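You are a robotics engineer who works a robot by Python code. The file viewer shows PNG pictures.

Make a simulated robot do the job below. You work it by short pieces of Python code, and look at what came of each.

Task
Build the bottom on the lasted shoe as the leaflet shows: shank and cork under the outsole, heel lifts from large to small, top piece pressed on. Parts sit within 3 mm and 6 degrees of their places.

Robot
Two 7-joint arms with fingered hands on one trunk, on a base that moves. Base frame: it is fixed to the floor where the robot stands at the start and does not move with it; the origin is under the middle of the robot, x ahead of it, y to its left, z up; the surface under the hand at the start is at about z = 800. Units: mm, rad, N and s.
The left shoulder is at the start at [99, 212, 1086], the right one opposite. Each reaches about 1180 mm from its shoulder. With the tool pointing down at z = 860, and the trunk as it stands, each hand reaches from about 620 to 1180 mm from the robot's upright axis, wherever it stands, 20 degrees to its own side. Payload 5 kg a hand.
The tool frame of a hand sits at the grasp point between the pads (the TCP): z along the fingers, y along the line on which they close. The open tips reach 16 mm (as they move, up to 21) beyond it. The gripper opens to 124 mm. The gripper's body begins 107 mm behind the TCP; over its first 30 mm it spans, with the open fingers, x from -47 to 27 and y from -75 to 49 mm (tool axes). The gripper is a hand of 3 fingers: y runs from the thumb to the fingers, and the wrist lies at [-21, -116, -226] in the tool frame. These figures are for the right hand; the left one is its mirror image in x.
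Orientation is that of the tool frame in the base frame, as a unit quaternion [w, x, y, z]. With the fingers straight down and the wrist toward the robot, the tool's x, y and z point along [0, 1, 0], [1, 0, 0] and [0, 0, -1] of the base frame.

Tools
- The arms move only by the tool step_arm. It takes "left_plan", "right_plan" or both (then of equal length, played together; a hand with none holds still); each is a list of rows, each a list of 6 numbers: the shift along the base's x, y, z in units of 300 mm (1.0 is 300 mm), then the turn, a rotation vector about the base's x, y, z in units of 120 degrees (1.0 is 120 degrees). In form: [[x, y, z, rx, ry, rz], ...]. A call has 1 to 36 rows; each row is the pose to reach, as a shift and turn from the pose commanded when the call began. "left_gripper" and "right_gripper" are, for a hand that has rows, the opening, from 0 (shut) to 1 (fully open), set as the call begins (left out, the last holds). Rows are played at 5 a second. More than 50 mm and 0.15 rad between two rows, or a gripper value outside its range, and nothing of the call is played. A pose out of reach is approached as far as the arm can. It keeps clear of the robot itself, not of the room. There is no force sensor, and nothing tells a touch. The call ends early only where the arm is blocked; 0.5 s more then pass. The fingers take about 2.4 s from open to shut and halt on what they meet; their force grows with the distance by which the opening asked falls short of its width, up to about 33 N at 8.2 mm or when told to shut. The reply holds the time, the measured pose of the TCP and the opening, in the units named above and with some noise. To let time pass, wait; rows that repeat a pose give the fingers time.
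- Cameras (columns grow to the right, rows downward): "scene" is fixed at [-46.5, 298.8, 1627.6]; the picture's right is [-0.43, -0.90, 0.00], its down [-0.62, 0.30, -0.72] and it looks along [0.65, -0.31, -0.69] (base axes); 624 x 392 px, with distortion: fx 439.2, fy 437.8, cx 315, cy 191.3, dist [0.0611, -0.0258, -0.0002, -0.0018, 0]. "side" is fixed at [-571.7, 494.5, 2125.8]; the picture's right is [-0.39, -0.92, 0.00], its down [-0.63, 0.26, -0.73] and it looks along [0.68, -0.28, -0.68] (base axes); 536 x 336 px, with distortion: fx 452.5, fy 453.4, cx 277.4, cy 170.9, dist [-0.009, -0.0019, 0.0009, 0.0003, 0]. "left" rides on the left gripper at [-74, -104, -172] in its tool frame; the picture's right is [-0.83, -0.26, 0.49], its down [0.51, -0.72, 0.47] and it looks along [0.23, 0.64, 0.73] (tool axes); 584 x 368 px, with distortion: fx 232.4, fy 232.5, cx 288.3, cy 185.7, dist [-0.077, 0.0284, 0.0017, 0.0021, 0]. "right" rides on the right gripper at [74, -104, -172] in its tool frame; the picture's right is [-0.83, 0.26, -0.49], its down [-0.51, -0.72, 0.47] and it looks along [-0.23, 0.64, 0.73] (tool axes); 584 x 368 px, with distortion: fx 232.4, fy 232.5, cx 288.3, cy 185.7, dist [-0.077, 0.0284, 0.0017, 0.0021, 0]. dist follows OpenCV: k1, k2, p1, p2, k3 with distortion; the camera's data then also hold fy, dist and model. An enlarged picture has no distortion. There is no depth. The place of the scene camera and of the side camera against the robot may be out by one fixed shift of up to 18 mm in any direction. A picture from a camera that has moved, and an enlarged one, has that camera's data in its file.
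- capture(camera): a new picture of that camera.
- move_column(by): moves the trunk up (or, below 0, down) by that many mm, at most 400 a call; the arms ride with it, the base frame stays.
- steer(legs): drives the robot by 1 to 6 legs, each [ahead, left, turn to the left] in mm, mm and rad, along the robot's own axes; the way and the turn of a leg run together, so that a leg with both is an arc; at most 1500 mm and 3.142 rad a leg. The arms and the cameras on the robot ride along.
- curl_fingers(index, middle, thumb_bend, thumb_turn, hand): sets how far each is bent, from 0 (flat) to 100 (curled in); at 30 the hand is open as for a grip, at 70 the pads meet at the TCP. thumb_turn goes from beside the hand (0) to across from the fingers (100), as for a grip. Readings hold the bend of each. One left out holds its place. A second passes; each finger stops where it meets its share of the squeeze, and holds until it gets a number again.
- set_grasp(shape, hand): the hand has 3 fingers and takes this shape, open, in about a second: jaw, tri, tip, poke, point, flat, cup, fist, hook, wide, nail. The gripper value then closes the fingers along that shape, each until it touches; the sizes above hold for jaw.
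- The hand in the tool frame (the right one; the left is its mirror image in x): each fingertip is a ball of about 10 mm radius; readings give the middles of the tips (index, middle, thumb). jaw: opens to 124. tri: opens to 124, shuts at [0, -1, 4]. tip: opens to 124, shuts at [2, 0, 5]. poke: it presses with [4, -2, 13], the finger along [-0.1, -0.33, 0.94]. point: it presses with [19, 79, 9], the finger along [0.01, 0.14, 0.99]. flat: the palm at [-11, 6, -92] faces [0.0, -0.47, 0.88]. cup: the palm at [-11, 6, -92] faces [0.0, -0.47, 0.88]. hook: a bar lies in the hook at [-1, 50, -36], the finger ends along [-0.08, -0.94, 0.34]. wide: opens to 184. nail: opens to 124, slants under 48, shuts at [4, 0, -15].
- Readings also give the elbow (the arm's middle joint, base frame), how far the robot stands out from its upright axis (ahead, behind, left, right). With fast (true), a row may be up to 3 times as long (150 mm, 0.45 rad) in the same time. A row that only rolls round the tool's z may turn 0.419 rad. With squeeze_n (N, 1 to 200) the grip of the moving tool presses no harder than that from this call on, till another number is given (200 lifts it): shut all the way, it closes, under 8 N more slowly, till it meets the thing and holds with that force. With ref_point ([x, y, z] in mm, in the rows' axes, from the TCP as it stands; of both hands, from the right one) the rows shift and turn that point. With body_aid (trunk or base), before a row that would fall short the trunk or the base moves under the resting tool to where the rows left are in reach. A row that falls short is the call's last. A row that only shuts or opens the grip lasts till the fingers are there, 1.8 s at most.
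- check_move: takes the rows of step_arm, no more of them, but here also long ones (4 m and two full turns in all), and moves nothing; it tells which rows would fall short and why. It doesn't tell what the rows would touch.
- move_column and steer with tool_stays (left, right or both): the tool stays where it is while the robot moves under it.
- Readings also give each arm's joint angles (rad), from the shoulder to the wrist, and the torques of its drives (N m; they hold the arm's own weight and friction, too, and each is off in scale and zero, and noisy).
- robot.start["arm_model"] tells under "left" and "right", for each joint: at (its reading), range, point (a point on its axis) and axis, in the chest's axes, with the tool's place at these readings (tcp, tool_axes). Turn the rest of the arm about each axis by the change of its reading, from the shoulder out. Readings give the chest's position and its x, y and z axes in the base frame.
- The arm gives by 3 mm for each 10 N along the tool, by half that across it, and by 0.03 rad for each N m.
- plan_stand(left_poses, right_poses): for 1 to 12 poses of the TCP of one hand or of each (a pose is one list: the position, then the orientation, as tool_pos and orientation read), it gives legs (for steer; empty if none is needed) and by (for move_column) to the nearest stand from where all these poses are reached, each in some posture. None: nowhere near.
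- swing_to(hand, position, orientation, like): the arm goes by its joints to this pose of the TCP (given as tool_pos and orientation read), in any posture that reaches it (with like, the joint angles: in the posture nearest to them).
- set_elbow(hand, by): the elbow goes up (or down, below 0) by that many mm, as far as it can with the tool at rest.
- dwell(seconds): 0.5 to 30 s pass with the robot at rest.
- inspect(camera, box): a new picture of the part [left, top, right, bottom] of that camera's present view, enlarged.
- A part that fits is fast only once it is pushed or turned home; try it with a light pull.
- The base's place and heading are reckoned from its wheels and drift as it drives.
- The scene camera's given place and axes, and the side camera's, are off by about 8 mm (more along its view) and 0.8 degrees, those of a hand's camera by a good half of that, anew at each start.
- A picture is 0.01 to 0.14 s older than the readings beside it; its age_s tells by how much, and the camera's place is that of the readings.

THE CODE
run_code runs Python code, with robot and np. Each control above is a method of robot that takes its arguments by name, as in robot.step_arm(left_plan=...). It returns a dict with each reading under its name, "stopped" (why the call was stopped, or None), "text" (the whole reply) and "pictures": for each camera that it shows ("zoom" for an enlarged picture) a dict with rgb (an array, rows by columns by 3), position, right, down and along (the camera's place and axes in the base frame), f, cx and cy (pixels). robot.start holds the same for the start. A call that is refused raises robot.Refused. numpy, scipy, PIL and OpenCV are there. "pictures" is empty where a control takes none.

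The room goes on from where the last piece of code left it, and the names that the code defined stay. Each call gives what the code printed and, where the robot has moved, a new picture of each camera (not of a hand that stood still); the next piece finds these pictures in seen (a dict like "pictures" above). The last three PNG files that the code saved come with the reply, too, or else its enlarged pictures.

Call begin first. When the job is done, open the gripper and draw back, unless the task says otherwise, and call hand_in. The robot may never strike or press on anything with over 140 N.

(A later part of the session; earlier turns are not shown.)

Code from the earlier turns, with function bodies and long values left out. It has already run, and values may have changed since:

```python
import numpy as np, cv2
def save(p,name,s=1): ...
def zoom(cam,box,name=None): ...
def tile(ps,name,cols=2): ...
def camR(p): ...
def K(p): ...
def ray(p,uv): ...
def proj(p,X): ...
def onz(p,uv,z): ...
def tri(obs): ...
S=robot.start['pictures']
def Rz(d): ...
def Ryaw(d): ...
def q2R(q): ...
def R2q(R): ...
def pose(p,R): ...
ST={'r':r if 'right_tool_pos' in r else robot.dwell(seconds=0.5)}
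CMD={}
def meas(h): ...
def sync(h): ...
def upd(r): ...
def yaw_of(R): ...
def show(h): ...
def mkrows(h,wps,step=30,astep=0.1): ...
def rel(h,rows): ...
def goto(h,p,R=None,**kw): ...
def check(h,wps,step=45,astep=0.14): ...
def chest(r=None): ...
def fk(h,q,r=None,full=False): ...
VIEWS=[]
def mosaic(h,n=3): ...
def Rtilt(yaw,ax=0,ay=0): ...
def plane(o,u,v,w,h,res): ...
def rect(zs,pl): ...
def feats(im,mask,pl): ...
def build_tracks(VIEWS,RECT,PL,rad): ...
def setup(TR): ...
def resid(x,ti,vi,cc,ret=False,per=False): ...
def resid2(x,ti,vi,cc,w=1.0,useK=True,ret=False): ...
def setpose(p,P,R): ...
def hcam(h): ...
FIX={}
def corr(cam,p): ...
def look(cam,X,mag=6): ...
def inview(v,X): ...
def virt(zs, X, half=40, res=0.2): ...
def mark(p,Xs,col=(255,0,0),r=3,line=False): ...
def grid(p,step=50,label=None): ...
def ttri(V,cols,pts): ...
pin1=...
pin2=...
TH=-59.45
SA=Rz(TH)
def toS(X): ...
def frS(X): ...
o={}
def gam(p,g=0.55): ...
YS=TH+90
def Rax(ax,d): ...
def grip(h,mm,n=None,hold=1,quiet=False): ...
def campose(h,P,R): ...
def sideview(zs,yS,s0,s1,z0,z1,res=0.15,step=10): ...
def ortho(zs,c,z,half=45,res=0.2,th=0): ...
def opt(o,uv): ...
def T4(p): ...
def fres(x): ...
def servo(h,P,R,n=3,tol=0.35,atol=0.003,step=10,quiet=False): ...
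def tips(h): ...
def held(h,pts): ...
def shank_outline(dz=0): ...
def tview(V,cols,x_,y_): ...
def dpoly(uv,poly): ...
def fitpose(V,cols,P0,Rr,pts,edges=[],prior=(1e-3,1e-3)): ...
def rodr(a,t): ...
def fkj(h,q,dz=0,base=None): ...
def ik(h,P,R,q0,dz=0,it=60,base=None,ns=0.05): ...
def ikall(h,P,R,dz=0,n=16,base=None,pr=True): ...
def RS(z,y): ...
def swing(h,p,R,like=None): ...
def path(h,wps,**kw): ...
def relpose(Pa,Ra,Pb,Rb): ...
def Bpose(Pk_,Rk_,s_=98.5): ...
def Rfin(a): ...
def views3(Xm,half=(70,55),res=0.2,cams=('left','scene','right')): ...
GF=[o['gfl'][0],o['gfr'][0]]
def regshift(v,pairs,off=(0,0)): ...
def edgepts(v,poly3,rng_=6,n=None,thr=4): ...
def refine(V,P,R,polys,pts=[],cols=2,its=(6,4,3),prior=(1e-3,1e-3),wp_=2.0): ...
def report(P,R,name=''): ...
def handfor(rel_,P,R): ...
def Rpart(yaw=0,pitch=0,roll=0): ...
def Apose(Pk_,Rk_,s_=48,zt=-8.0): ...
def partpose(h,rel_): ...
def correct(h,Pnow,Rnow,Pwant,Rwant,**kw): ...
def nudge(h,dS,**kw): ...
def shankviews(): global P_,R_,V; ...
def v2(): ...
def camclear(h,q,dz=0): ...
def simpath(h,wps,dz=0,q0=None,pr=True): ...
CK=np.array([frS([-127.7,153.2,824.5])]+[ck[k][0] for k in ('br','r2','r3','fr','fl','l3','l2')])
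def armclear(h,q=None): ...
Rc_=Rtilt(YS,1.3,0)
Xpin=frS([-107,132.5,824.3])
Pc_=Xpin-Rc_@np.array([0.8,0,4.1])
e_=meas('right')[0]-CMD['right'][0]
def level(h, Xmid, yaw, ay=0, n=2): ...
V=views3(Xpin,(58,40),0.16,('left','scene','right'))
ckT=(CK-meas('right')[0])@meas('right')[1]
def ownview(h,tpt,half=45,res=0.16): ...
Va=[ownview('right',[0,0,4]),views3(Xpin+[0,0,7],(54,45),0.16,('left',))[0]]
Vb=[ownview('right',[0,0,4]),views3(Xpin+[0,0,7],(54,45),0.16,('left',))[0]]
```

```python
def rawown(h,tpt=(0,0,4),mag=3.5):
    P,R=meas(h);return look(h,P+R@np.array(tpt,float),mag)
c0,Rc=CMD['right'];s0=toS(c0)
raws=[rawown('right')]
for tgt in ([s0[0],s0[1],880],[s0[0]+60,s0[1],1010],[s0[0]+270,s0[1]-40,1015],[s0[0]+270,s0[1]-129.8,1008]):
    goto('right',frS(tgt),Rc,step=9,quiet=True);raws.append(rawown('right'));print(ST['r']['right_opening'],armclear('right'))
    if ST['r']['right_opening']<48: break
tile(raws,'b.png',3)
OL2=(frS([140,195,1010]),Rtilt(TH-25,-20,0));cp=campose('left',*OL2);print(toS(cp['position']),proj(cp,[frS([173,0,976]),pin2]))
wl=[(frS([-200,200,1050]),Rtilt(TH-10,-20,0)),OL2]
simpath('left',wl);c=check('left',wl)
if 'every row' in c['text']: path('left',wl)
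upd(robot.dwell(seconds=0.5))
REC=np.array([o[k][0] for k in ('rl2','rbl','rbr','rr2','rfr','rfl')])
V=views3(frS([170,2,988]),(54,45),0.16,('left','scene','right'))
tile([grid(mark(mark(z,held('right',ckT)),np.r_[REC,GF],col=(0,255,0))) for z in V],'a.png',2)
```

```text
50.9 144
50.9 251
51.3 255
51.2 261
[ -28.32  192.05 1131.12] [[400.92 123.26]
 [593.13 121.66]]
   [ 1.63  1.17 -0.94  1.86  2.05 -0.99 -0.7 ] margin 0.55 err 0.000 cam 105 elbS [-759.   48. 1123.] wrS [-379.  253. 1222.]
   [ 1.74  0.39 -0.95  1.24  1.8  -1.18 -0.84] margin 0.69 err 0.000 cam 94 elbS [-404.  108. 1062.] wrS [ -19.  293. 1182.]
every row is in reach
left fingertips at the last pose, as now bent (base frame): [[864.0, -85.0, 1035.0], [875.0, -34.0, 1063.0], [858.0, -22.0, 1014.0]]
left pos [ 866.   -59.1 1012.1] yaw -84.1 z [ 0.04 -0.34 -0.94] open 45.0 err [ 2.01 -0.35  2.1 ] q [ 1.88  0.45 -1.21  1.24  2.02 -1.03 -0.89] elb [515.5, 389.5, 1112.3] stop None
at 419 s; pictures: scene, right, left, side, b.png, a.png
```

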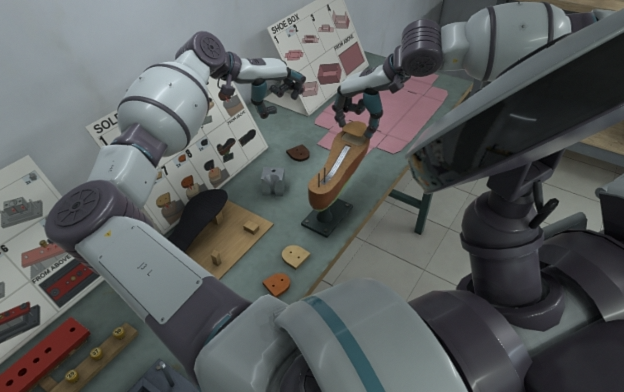

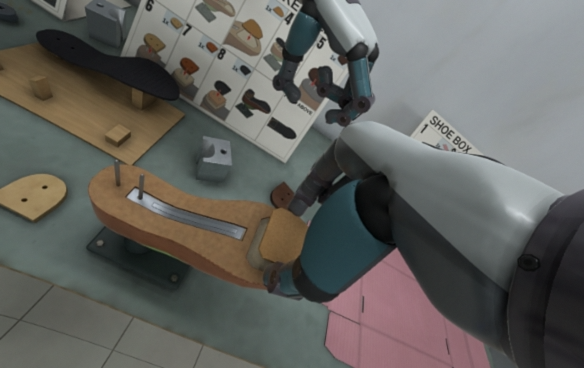

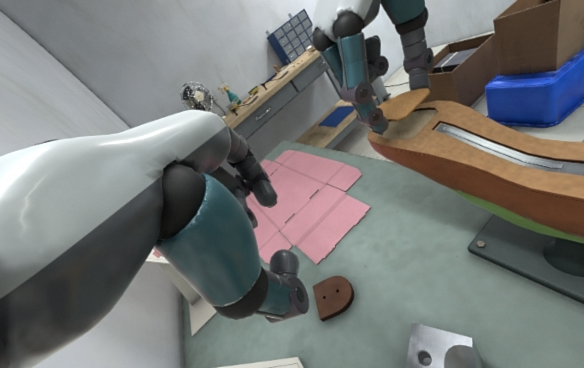

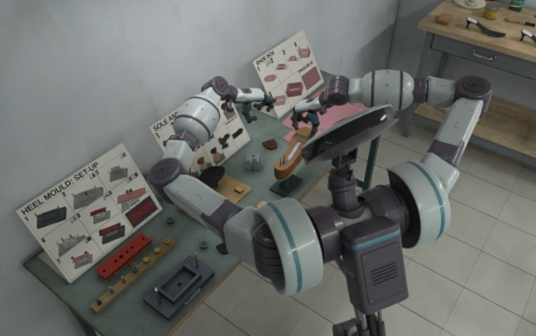

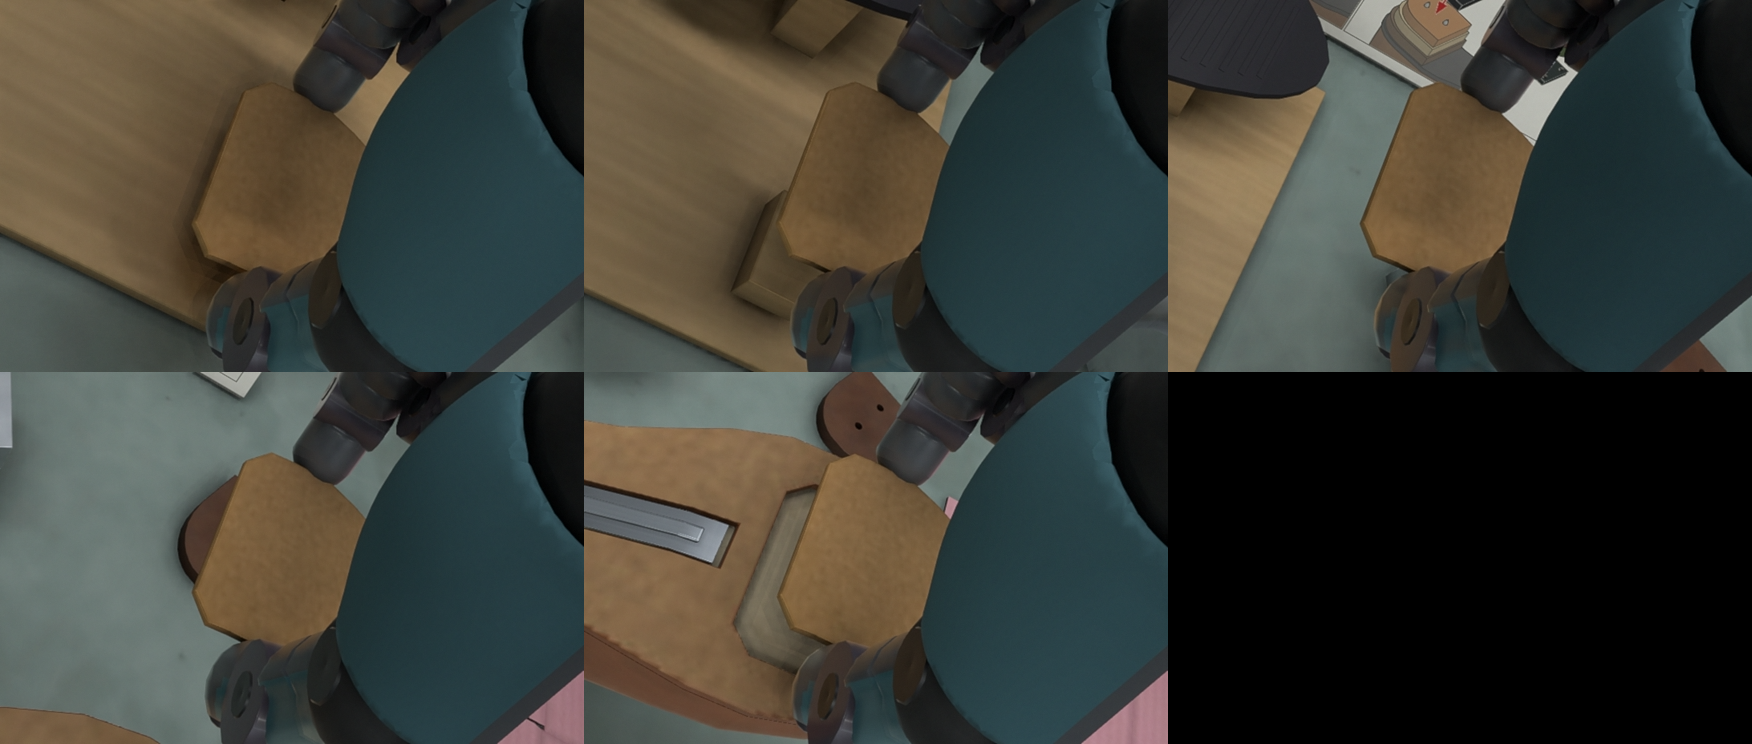

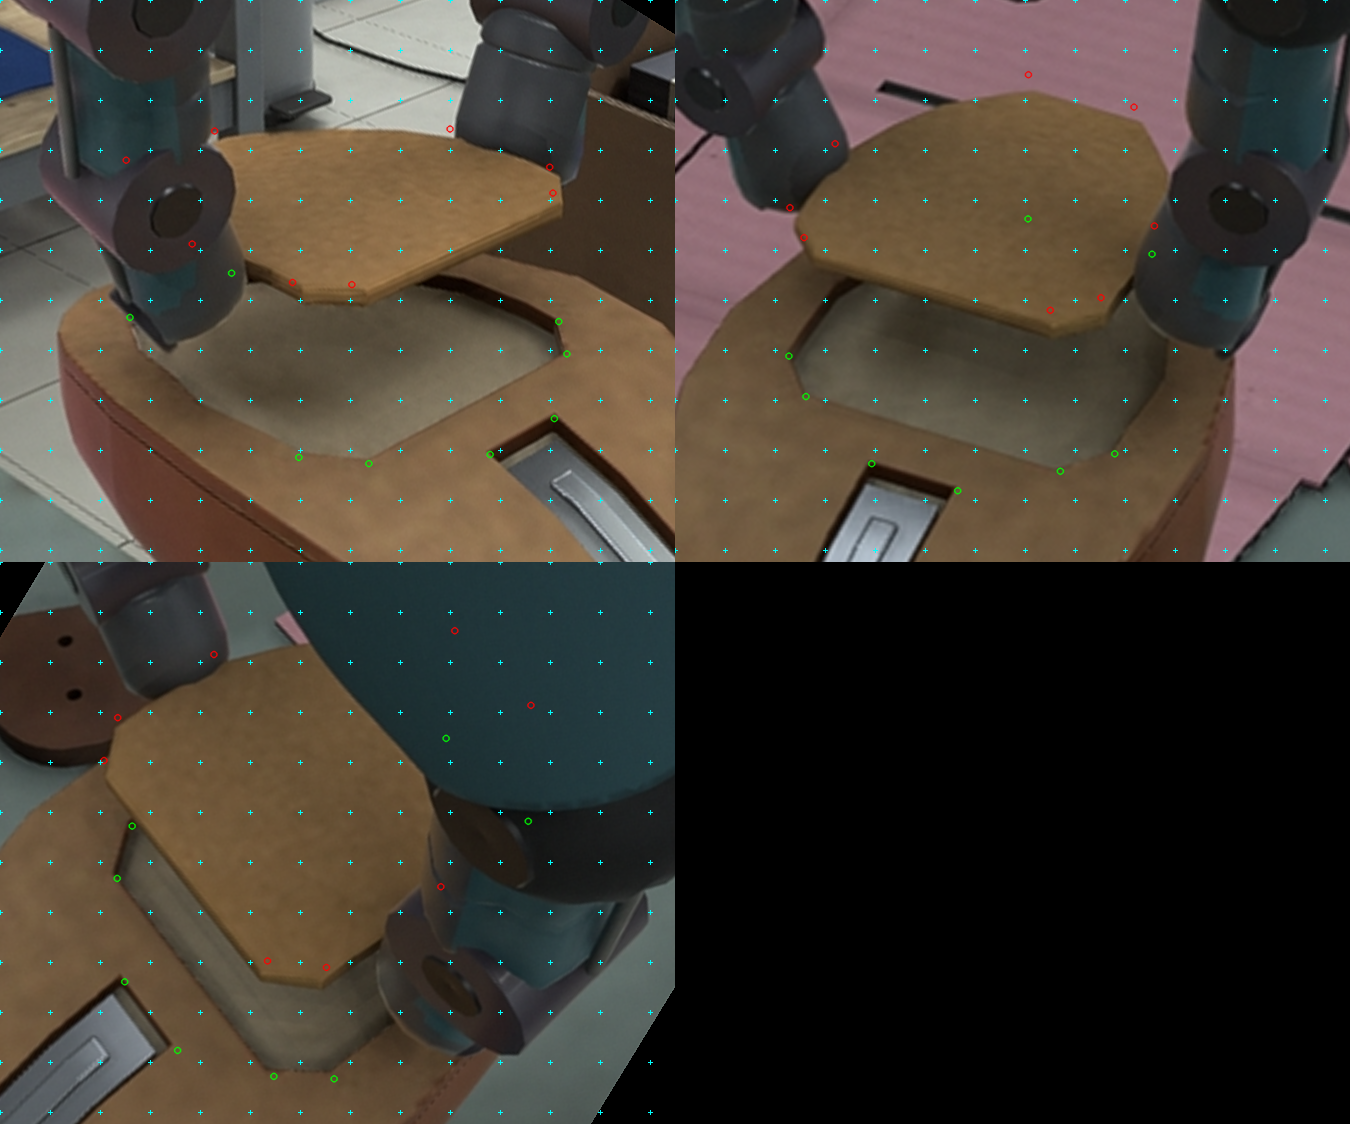

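```python
def shiftv(v,d):
    q=dict(v);q['cx']=v['cx']+d[0];q['cy']=v['cy']+d[1];return q
V=[shiftv(V[0],(-1,-2.5)),shiftv(V[1],(-2,-2)),shiftv(V[2],(-4,-7))]
CK0=frS([-97,133,824]);CM=(CK-CK0)@SA;CM[0]=[-30.7,19.5,0.6]
bl,br,r2,r3,fr,fl,l3,l2=CM
P_,R_=fitpose(V,2,frS([173,3,1003]),SA,[(bl,(367,292)),(l2,(303,288)),(br,(562,203)),(r2,(559,175)),(bl,(810,251)),(br,(1053,326)),(r2,(1105,314)),(fl,(1032,92)),(fr,(1143,124)),(bl,(107,776)),(l2,(115,730)),(br,(261,975)),(r2,(322,982))]);report(P_,R_)
print(toS(P_+CM@R_.T));print(toS(REC));print(toS(tips('right')))
ckR=relpose(*meas('right'),P_,R_)
CKgoal=frS([173.0,3.4,976.6])
```

```text
fit res [-0.5 -1.   1.   3.   1.6 -0.7  1.5  1.5  2.2  1.3  0.6  0.2 -0.5  0.1  2.8 -0.8 -3.   0.4 -2.7 -2.3  1.1 -1.8  2.2 -0.9 -0.2 -0.7]
 S pos [ 172.91    3.16 1003.13] yaw -0.45 pitch(toe up) -0.54 roll 0.42
[[ 142.37   22.9  1004.16]
 [ 142.04  -19.55 1003.97]
 [ 147.71  -25.52 1004.54]
 [ 168.34  -24.9  1004.77]
 [ 203.57   -4.6   999.53]
 [ 203.63   14.51 1000.17]
 [ 167.57   31.23 1003.93]
 [ 148.4    29.28 1004.22]]
[[148.12  31.15 977.96]
 [140.7   24.11 977.17]
 [140.95 -20.95 977.5 ]
 [147.85 -27.04 978.34]
 [205.26  -5.85 973.53]
 [205.4   17.05 973.26]]
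[[ 163.52   40.59 1004.33]
 [ 177.82   -1.58 1072.57]
 [ 164.27  -32.03 1004.17]]
at 419 s; pictures: none, as the robot has not moved
```

```python
correct('right',P_,R_,frS([173.05,3.4,990.3]),Rpart(0,0,0),step=3,astep=0.01,hold=2)
upd(robot.dwell(seconds=0.5))
P_,R_=partpose('right',ckR);report(P_,R_);print(toS(tips('right')))
V=views3(frS([168,2,984]),(48,36),0.14,('left','scene','right'))
tile([grid(mark(mark(z,P_+CM@R_.T),np.r_[REC,GF],col=(0,255,0))) for z in V],'a.png',2)
```

```text
right pos [ 710.7 -175.8  995.9] yaw 31.1 z [ 0.02  0.01 -1.  ] open 50.9 err [-0.32  0.27  0.82] q [ 2.43  1.02 -1.92  2.05 -1.81  0.85 -2.54] elb [345.4, -602.7, 1273.9] stop None
 S pos [171.86   2.36 990.79] yaw 0.11 pitch(toe up) -0.20 roll 0.08
[[ 162.09   39.69  991.71]
 [ 176.41   -1.93 1060.28]
 [ 163.56  -32.92  991.99]]
at 421 s; pictures: scene, right, side, a.png
```

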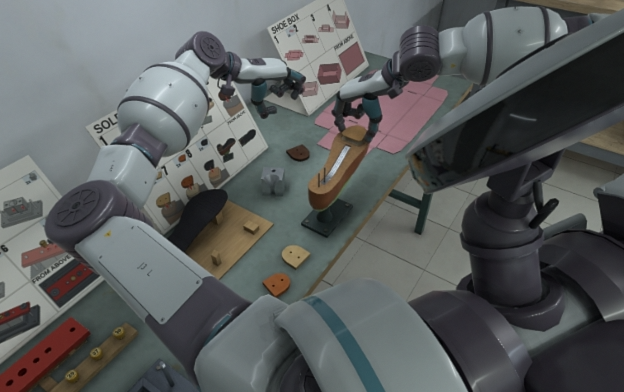

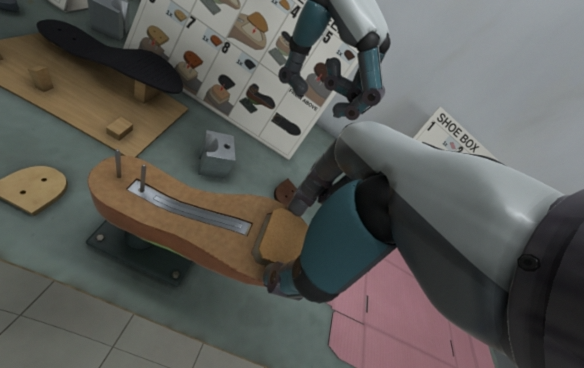

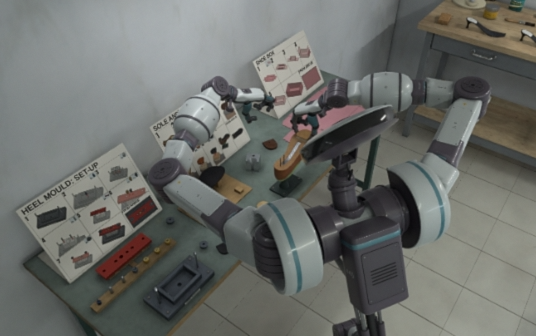

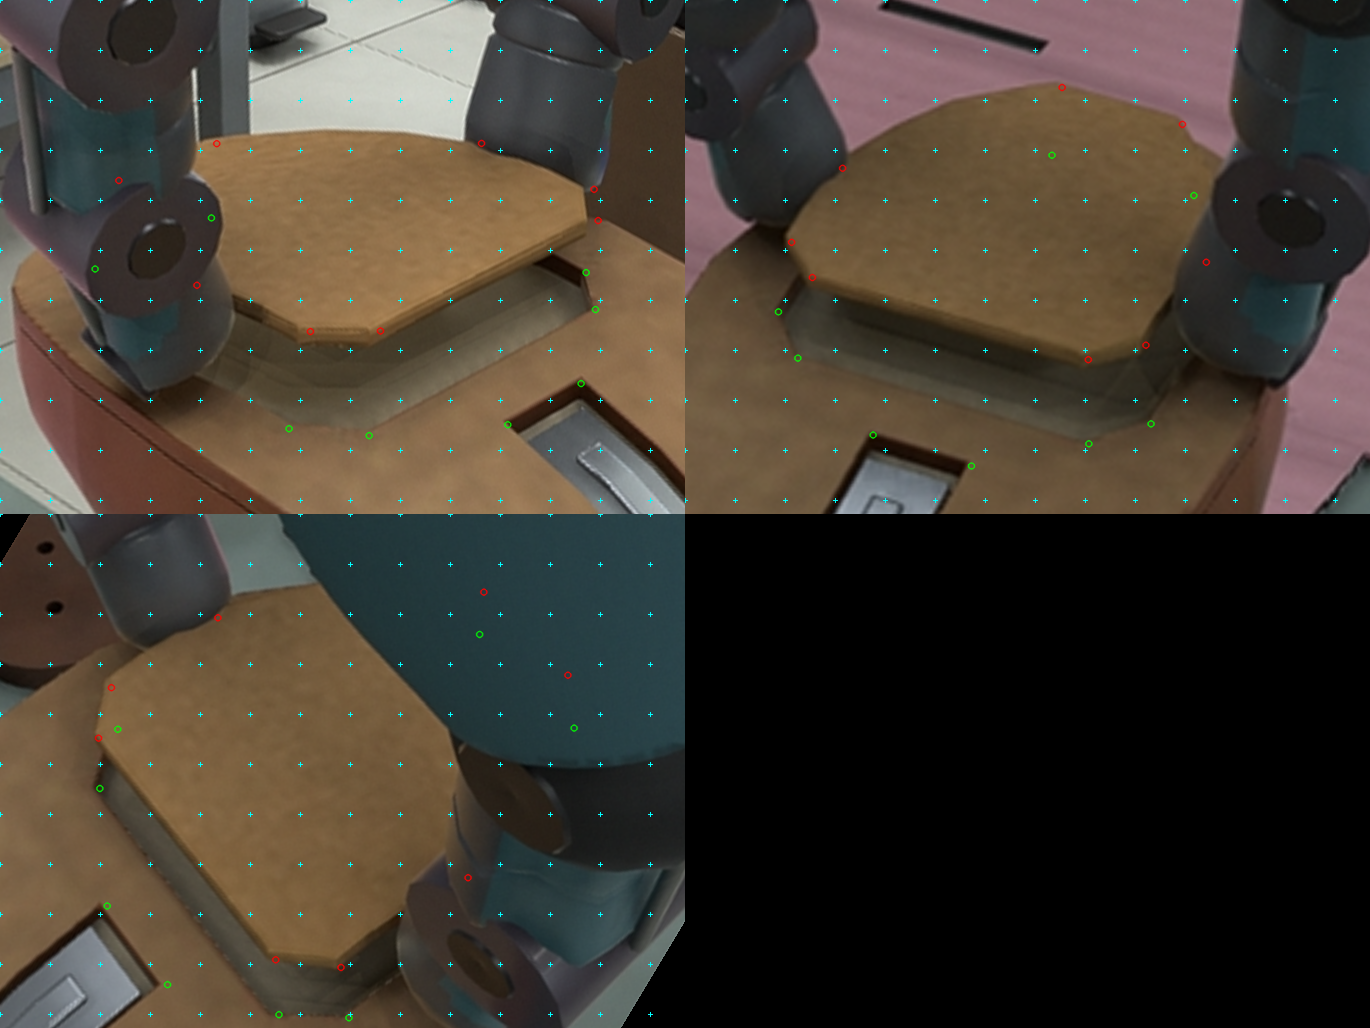

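```python
nudge('right',[0,0,-2.6],step=1,hold=2)
grip('right',60,hold=3);upd(robot.dwell(seconds=1))
grip('right',70,n=200)
nudge('right',[0,0,60],step=10)
upd(robot.dwell(seconds=0.5))
V=views3(frS([172,2,977]),(48,36),0.14,('left','scene','right'))
tile([grid(mark(mark(z,CKgoal+CM@SA.T),np.r_[REC,GF],col=(0,255,0))) for z in V],'a.png',2)
```

```text
right pos [ 711.4 -176.3  993.8] yaw 31.0 z [ 0.02  0.01 -1.  ] open 50.9 err [ 0.38 -0.23  1.32] q [ 2.42  1.02 -1.92  2.05 -1.82  0.85 -2.54] elb [348.6, -604.1, 1272.8] stop None
opening 61.5 tips [[0.0, 40.0, 4.8], [-13.4, -4.2, -64.4], [0.4, -40.6, 4.2]] bend [49.0, 97.0, 51.0, 100.0] None
opening 70.9 tips [[-0.4, 45.5, 4.5], [-13.5, -4.0, -57.5], [-0.4, -47.2, 4.7]] bend [47.0, 93.0, 47.0, 100.0] None
right pos [ 709.8 -177.  1053.3] yaw 31.0 z [ 0.02  0.01 -1.  ] open 69.6 err [-1.22 -0.93  0.82] q [ 2.47  1.02 -1.86  2.03 -1.72  0.93 -2.59] elb [341.7, -601.8, 1290.7] stop None
at 428 s; pictures: scene, right, side, a.png
```

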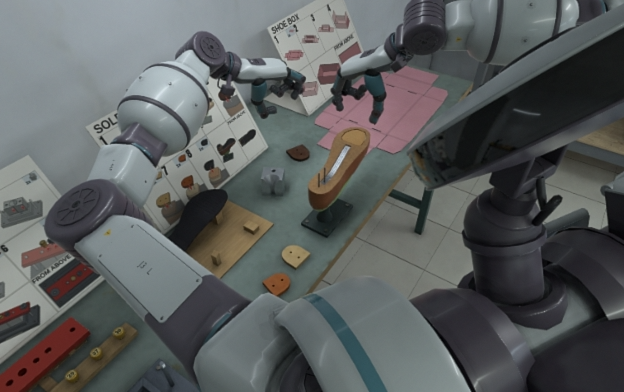

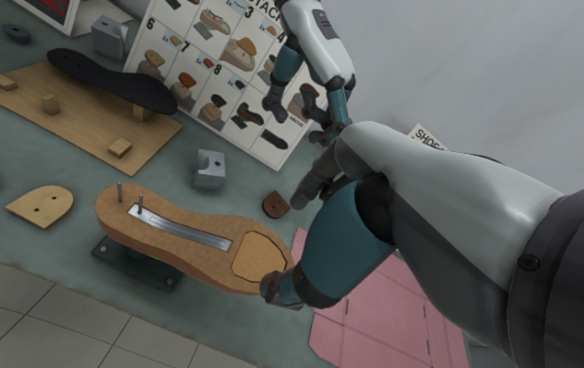

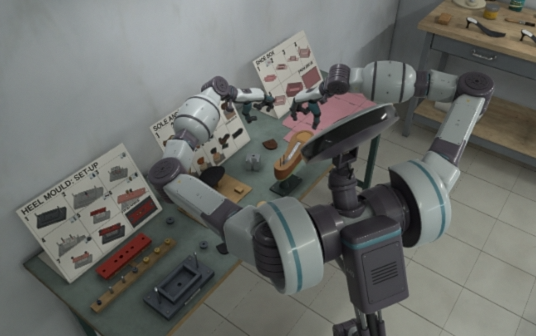

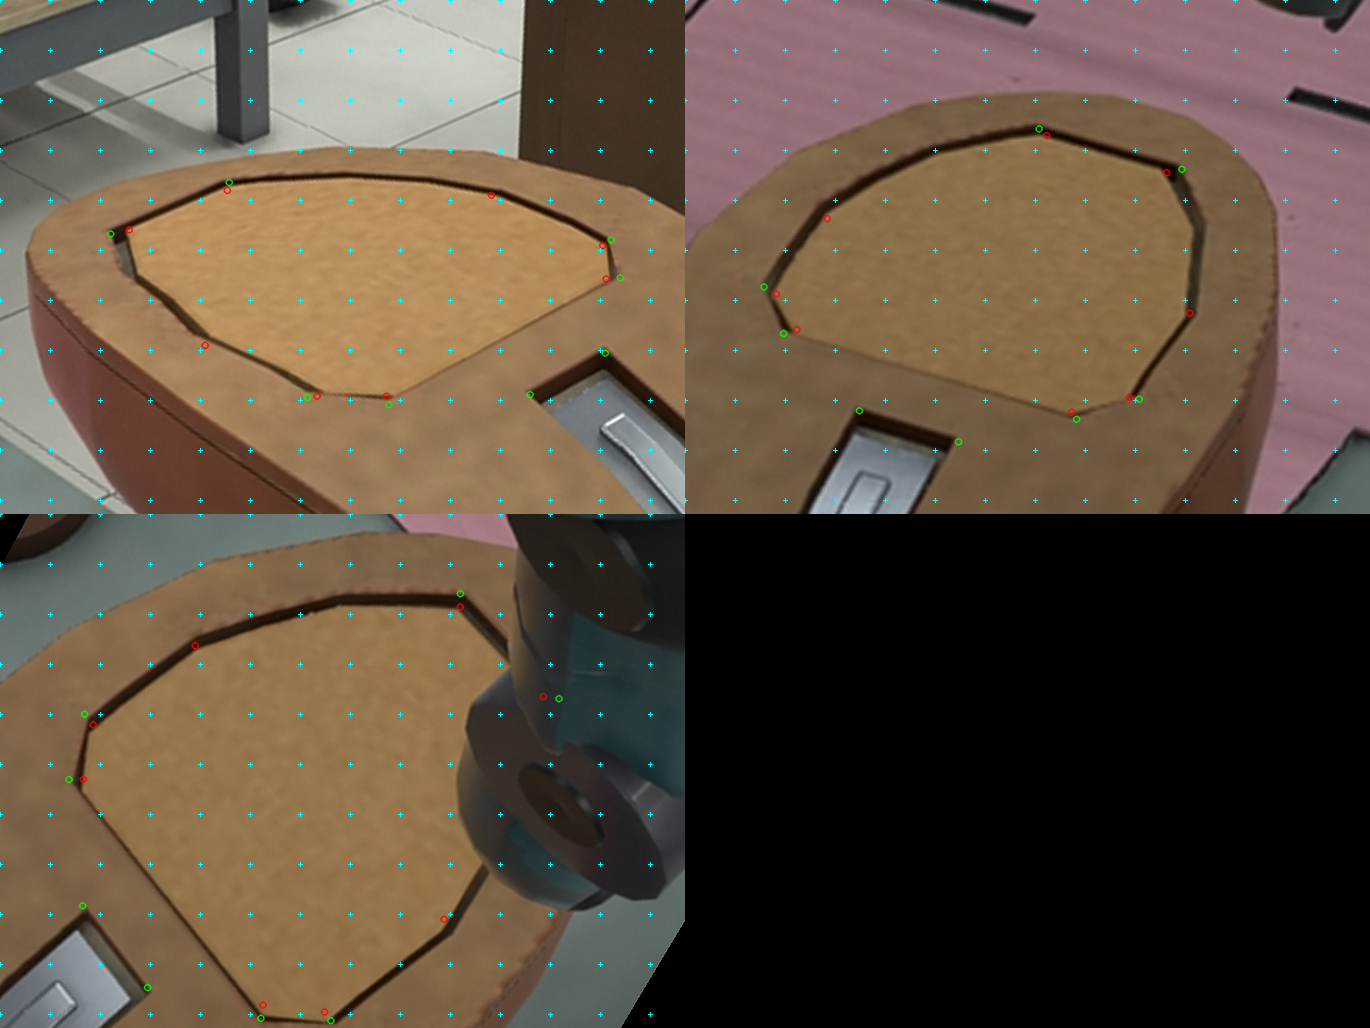

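```python
IP=np.array([(-40,0),(43,0),(60,2.9),(80,11.9),(100,22.4),(120,32.7),(132,36.4),(141,38.5),(150,39.5),(168,39.5),(205,34.6),(260,25)])
def iprof(s): return np.interp(s,IP[:,0],IP[:,1])
def surf(zs,O,R,res=0.3,s0=-45,s1=255,hw=60):
    jj,ii=np.meshgrid(np.arange(int((s1-s0)/res)),np.arange(int(2*hw/res)));s_=s0+jj*res;y_=hw-ii*res
    X=O+np.stack([s_,y_,iprof(s_)],-1)@R.T;out=np.zeros(X.shape,np.uint8);best=np.zeros(X.shape[:2])
    for p in zs:
        c=(X-p['position'])@camR(p);z=np.maximum(c[...,2],1e-3);x=(p['f']*c[...,0]/z+p['cx']).astype(np.float32);y=(p['f']*c[...,1]/z+p['cy']).astype(np.float32)
        H,W=p['rgb'].shape[:2];m=np.minimum(np.minimum(x,W-1-x),np.minimum(y,H-1-y))*(c[...,2]>1)
        im=cv2.remap(p['rgb'],np.clip(x,-5,2000),np.clip(y,-5,2000),cv2.INTER_CUBIC);k=m>best;out[k]=im[k];best[k]=m[k]
    out=np.ascontiguousarray((255*(out/255.)**0.6).astype(np.uint8))
    for s in range(-40,int(s1),20):
        cv2.putText(out,str(s),(int((s-s0)/res)-10,12),0,0.4,(255,255,0),1,cv2.LINE_AA)
        for y in range(-50,51,10): cv2.drawMarker(out,(int(round((s-s0)/res)),int(round((hw-y)/res))),(0,255,255),cv2.MARKER_CROSS,5,1)
    return out
SO0=frS([-295,234.6,827.5])
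ims=[surf(VIEWS[i]['zc'],SO0,SA) for i in (12,10,6)]+[surf(VIEWS[4]['zc']+[] ,frS([0,0,938.8]),SA),surf(VIEWS[9]['zc'],frS([0,0,938.8]),SA)]
tile(ims,'a.png',2)
```

```text
at 428 s; pictures: a.png
```

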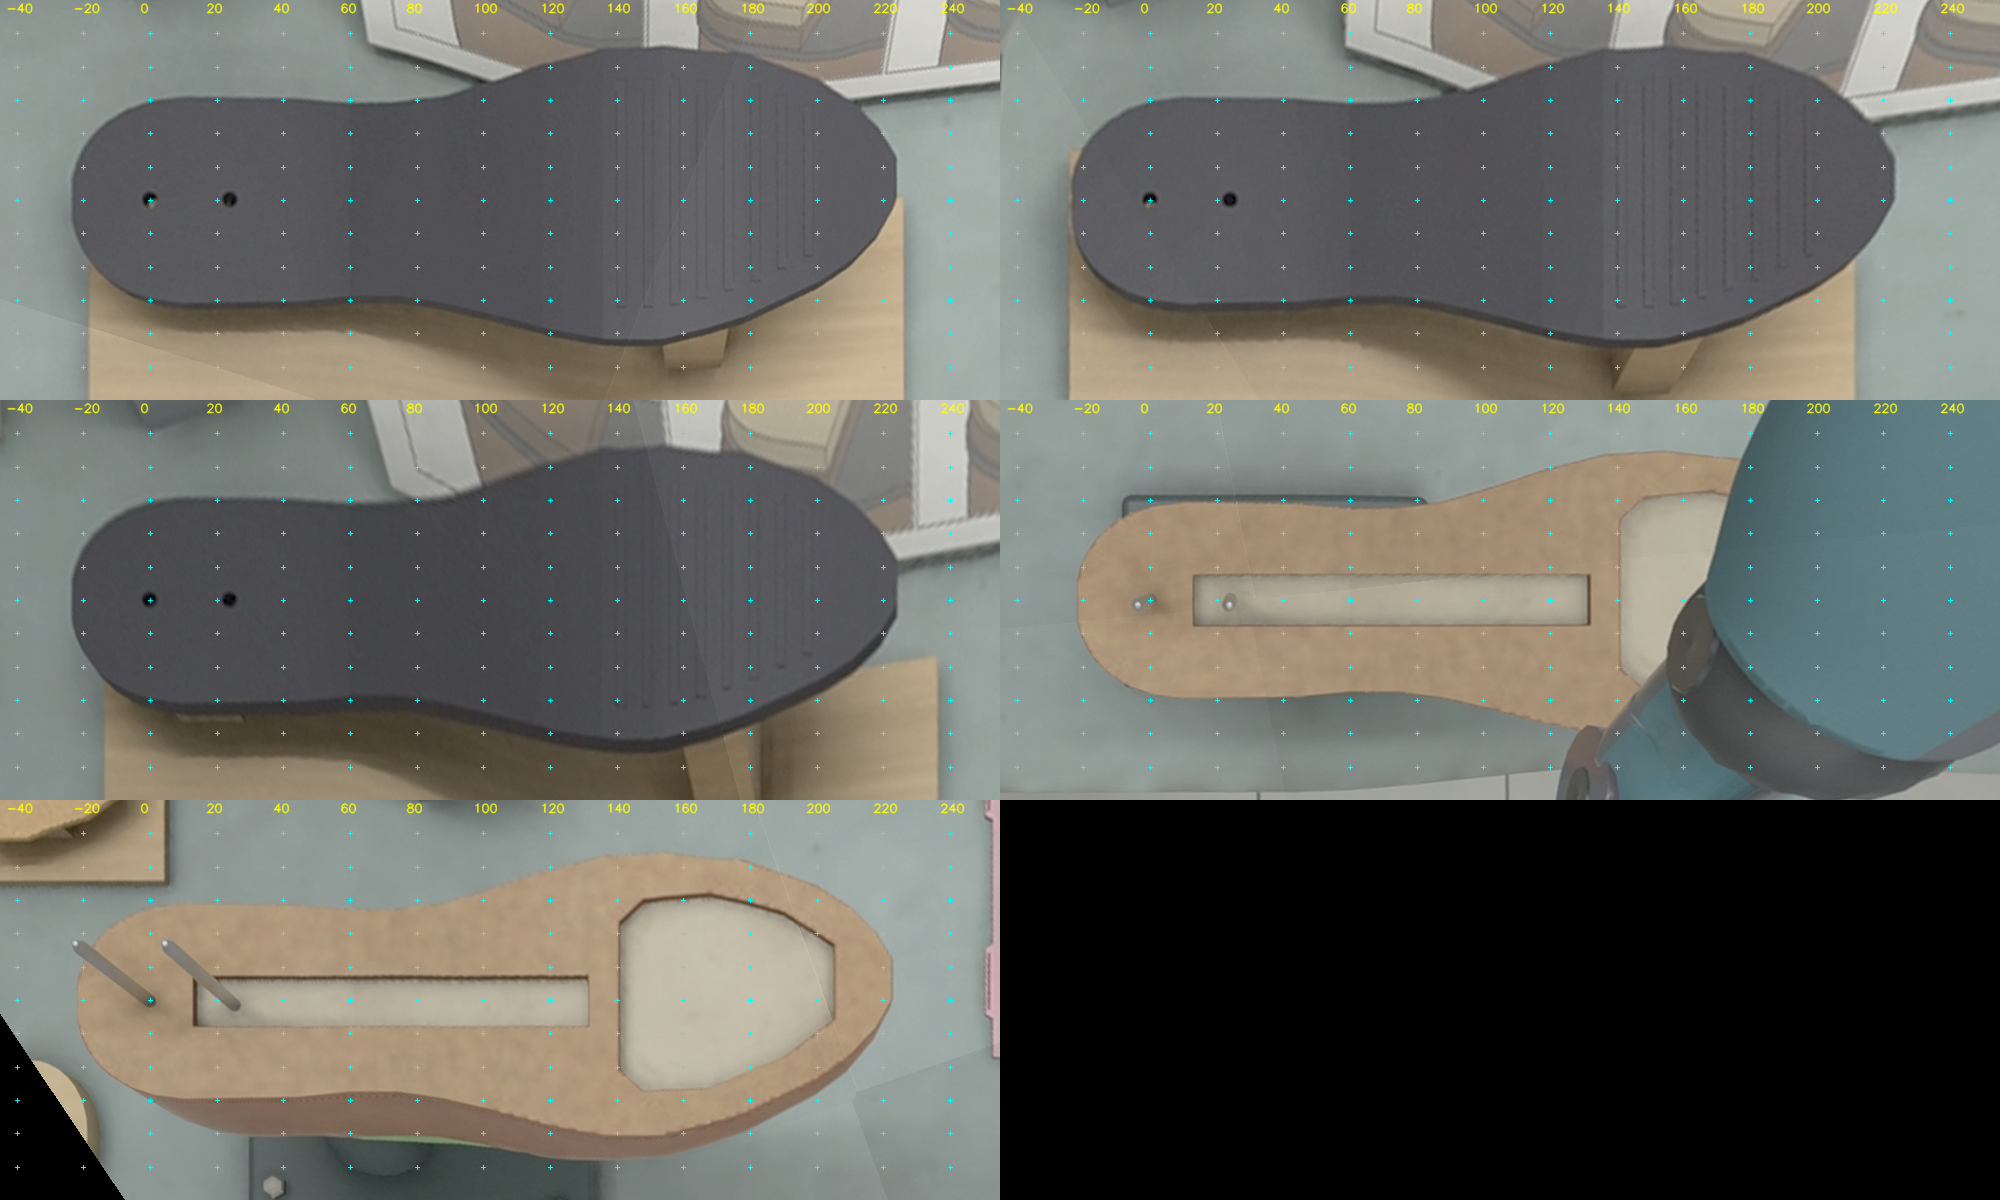

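```python
import inspect as _ins
for c in ['scene','side','left','right']:
    r=robot.capture(camera=c); upd(r)
tile([S[c] for c in ['scene','side','left','right']],'a.png')
```

```text
at 428 s; pictures: a.png
```

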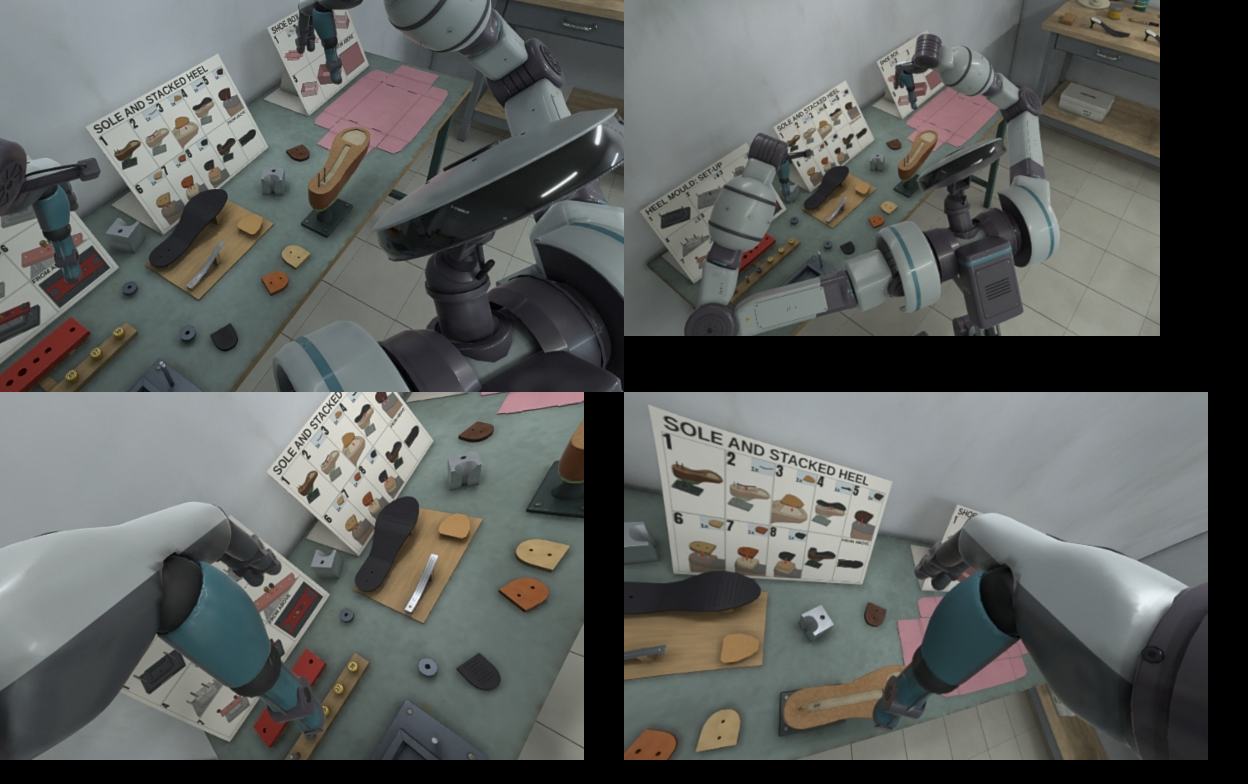

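```python
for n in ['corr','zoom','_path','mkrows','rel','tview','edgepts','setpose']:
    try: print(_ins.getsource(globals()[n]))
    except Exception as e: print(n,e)
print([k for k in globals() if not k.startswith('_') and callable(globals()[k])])
N={c:robot.capture(camera=c)['pictures'][c] for c in ['scene','side','left','right']}
tile([N[c] for c in ['scene','side','left','right']],'a.png')
```

```text
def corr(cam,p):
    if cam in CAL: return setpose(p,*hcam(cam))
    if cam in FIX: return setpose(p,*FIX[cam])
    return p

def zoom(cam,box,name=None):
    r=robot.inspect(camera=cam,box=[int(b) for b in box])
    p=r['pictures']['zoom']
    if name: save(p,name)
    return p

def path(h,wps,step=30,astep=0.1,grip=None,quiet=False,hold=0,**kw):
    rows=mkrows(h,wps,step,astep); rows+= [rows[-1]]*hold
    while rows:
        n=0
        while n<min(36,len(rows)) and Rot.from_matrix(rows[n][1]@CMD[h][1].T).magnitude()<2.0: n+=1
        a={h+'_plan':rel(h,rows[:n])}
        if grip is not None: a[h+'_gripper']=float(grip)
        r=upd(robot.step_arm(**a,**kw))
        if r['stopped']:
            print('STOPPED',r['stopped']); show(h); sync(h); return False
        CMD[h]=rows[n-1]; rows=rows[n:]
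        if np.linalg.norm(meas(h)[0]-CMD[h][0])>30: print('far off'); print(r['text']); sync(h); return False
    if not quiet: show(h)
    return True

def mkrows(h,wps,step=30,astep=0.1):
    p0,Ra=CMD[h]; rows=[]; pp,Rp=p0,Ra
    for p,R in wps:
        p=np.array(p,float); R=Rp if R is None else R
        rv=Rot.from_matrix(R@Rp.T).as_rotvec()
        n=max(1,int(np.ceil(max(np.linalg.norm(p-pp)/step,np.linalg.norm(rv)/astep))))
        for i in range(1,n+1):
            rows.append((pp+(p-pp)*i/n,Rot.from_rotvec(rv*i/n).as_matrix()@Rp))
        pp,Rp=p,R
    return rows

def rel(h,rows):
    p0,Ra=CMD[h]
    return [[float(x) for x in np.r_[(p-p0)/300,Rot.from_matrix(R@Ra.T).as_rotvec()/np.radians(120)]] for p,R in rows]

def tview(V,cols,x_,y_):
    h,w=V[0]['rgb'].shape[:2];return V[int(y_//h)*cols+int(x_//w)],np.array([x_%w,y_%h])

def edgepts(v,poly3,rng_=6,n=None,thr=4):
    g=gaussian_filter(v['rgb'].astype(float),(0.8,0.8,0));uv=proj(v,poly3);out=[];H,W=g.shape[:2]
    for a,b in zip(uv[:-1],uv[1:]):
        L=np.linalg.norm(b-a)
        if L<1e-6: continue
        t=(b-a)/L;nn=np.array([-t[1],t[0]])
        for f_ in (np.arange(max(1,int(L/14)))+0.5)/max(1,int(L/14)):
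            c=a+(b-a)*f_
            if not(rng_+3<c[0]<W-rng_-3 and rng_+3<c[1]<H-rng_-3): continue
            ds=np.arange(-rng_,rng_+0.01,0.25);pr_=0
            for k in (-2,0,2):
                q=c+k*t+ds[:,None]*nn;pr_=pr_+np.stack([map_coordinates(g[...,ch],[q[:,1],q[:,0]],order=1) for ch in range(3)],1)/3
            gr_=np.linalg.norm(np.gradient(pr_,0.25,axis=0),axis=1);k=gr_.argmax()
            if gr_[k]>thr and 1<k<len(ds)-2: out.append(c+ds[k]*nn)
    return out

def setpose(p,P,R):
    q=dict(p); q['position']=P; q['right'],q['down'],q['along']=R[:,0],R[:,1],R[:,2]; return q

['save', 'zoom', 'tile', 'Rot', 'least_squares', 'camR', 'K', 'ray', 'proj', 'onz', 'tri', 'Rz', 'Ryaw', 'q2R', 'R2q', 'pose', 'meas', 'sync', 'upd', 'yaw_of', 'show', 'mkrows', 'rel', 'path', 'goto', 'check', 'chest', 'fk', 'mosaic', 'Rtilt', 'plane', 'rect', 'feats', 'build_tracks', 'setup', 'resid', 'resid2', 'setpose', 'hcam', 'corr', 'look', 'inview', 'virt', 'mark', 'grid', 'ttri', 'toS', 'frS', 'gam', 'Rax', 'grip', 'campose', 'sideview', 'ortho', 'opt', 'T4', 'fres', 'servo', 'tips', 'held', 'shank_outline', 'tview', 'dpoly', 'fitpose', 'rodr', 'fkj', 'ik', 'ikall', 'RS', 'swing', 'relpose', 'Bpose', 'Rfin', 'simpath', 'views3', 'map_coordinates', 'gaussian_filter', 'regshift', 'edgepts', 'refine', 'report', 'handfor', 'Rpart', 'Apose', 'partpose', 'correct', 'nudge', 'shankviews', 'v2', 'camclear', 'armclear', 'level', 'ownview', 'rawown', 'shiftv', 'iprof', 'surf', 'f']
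at 428 s; pictures: a.png
```

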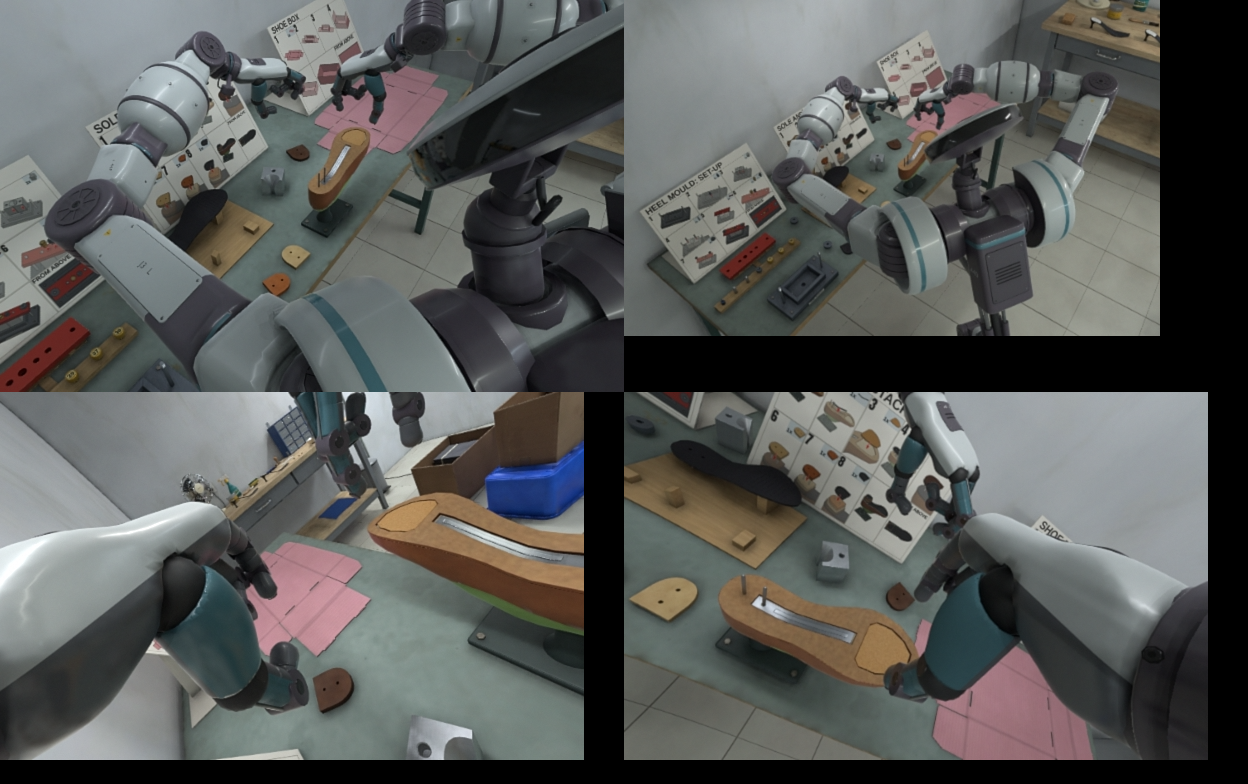

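```python
sync('left');sync('right')
print('SO0',SO0,toS(SO0) if abs(SO0[0])>300 else '', 'scene S',toS(FIX['scene'][0]))
PL=(frS([-400,150,1060]),Rtilt(TH,-20,0))
wl=[(frS([100,170,1080]),Rtilt(TH-15,-20,0)),(frS([-150,150,1090]),Rtilt(TH-5,-20,0)),PL]
simpath('left',wl);check('left',wl)
sg=74
def osurf(s,y=0,dz=0): return SO0+SA@np.array([s,y,0])+np.array([0,0,iprof(s)+dz])
print(toS(osurf(sg)),osurf(sg))
for ay in (-24,24):
    R=Rtilt(YS,0,ay);print(ay,SA.T@R[:,2],SA.T@R[:,0])
print([ (s,round(float(iprof(s)),1)) for s in range(40,141,10)])
```

```text
SO0 [676.99 335.99 827.5 ] [-295.   234.6  827.5] scene S [-627.81 -399.96 1629.36]
   [ 1.89  0.58 -1.15  1.51  1.82 -0.96 -0.51] margin 0.90 err 0.000 cam 103 elbS [-486.  131. 1131.] wrS [ -74.  239. 1252.]
   [ 1.69  1.12 -0.94  2.    1.84 -0.94 -0.36] margin 0.51 err 0.000 cam 110 elbS [-737.   63. 1128.] wrS [-333.  188. 1262.]
   [ 1.47  1.73 -0.94  2.09  2.43 -0.81 -0.98] margin 0.42 err 0.000 cam 108 elbS [-916. -124. 1246.] wrS [-586.  171. 1232.]
every row is in reach
left fingertips at the last pose, as now bent (base frame): [[561.0, 360.0, 1083.0], [549.0, 411.0, 1111.0], [528.0, 415.0, 1063.0]]
[-221.   234.6  836.7] [714.6  272.27 836.7 ]
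-24 [ 0.41 -0.   -0.91] [-0.91  0.   -0.41]
24 [-0.41  0.   -0.91] [-0.91  0.    0.41]
[(40, 0.0), (50, 1.2), (60, 2.9), (70, 7.4), (80, 11.9), (90, 17.1), (100, 22.4), (110, 27.6), (120, 32.7), (130, 35.8), (140, 38.3)]
at 428 s; pictures: scene, side
```

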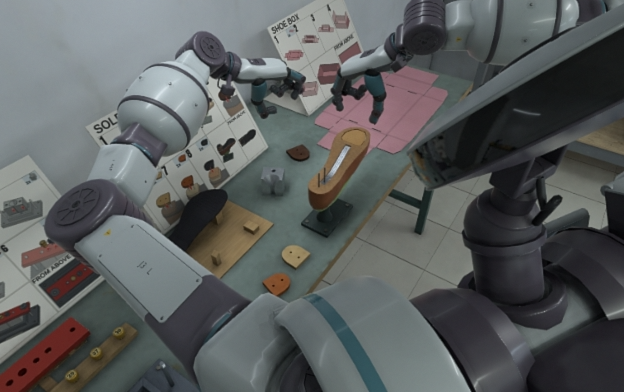

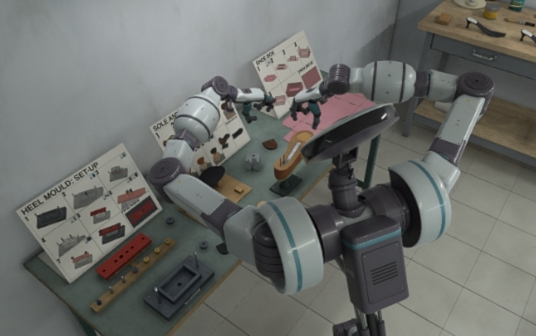

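```python
path('left',wl,step=40)
RG=Rtilt(YS,0,-24)
PG=osurf(74,0,-2.3)-RG[:,2]*3.0
print(toS(PG))
wr_=[(frS([100,80,1090]),Ryaw(YS)),(frS([-150,200,1040]),Rtilt(YS,0,-15)),(PG-RG[:,2]*70,RG),(PG,RG)]
qq=simpath('right',wr_);print(armclear('right',qq));check('right',wr_)
ikall('right',PG,RG)
print('pins',[ (toS(x)) for x in (pin1,pin2)])
```

```text
left pos [ 549.4  384.1 1058.4] yaw -59.5 z [ 0.17 -0.3  -0.94] open 45.0 err [-1.36  0.68 -1.6 ] q [ 1.72  1.71 -1.15  2.09  2.38 -0.85 -0.94] elb [54.1, 691.8, 1223.6] stop None
[-222.22  234.6   837.14]
   [ 2.33  0.82 -1.6   1.91 -1.75  1.11 -2.5 ] margin 0.45 err 0.000 cam 108 elbS [ 327. -426. 1276.] wrS [ 121.  -36. 1315.]
   [ 2.34  0.2  -1.7   1.74 -2.04  1.32 -2.12] margin 0.57 err 0.000 cam 108 elbS [ 159. -189. 1306.] wrS [-188.   84. 1263.]
   [ 2.24 -0.12 -1.88  1.55 -2.2   1.34 -1.98] margin 0.28 err 0.000 cam 108 elbS [  32. -109. 1251.] wrS [-323.  119. 1116.]
   [ 2.16 -0.09 -1.95  1.54 -2.28  1.29 -1.95] margin 0.30 err 0.000 cam 108 elbS [  48. -112. 1214.] wrS [-294.  119. 1052.]
191
right hand would fall short: row 14 (row 14: the arm would meet the other arm; short by 16.0 mm and 0.017 rad; another posture of the arm reaches the last pose; with body_aid the robot looks for a place from which the rows are in reach)
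right fingertips at the last pose, as now bent (base frame): [[755.0, 295.0, 832.0], [706.0, 281.0, 894.0], [676.0, 249.0, 834.0]]
    right [ 1.69 -0.03 -1.43  1.54  0.4  -1.6   0.78] margin 0.37 elb [ 519. -161. 1012.] wr [ 578.  277. 1052.]
    right [ 2.16 -0.09 -1.95  1.54 -2.29  1.29 -1.95] margin 0.31 elb [ 553. -136. 1212.] wr [ 578.  277. 1052.]
pins [array([ -0.01,   0.03, 981.3 ]), array([ 24.01,   0.03, 981.31])]
at 431 s; pictures: scene, left, side
```

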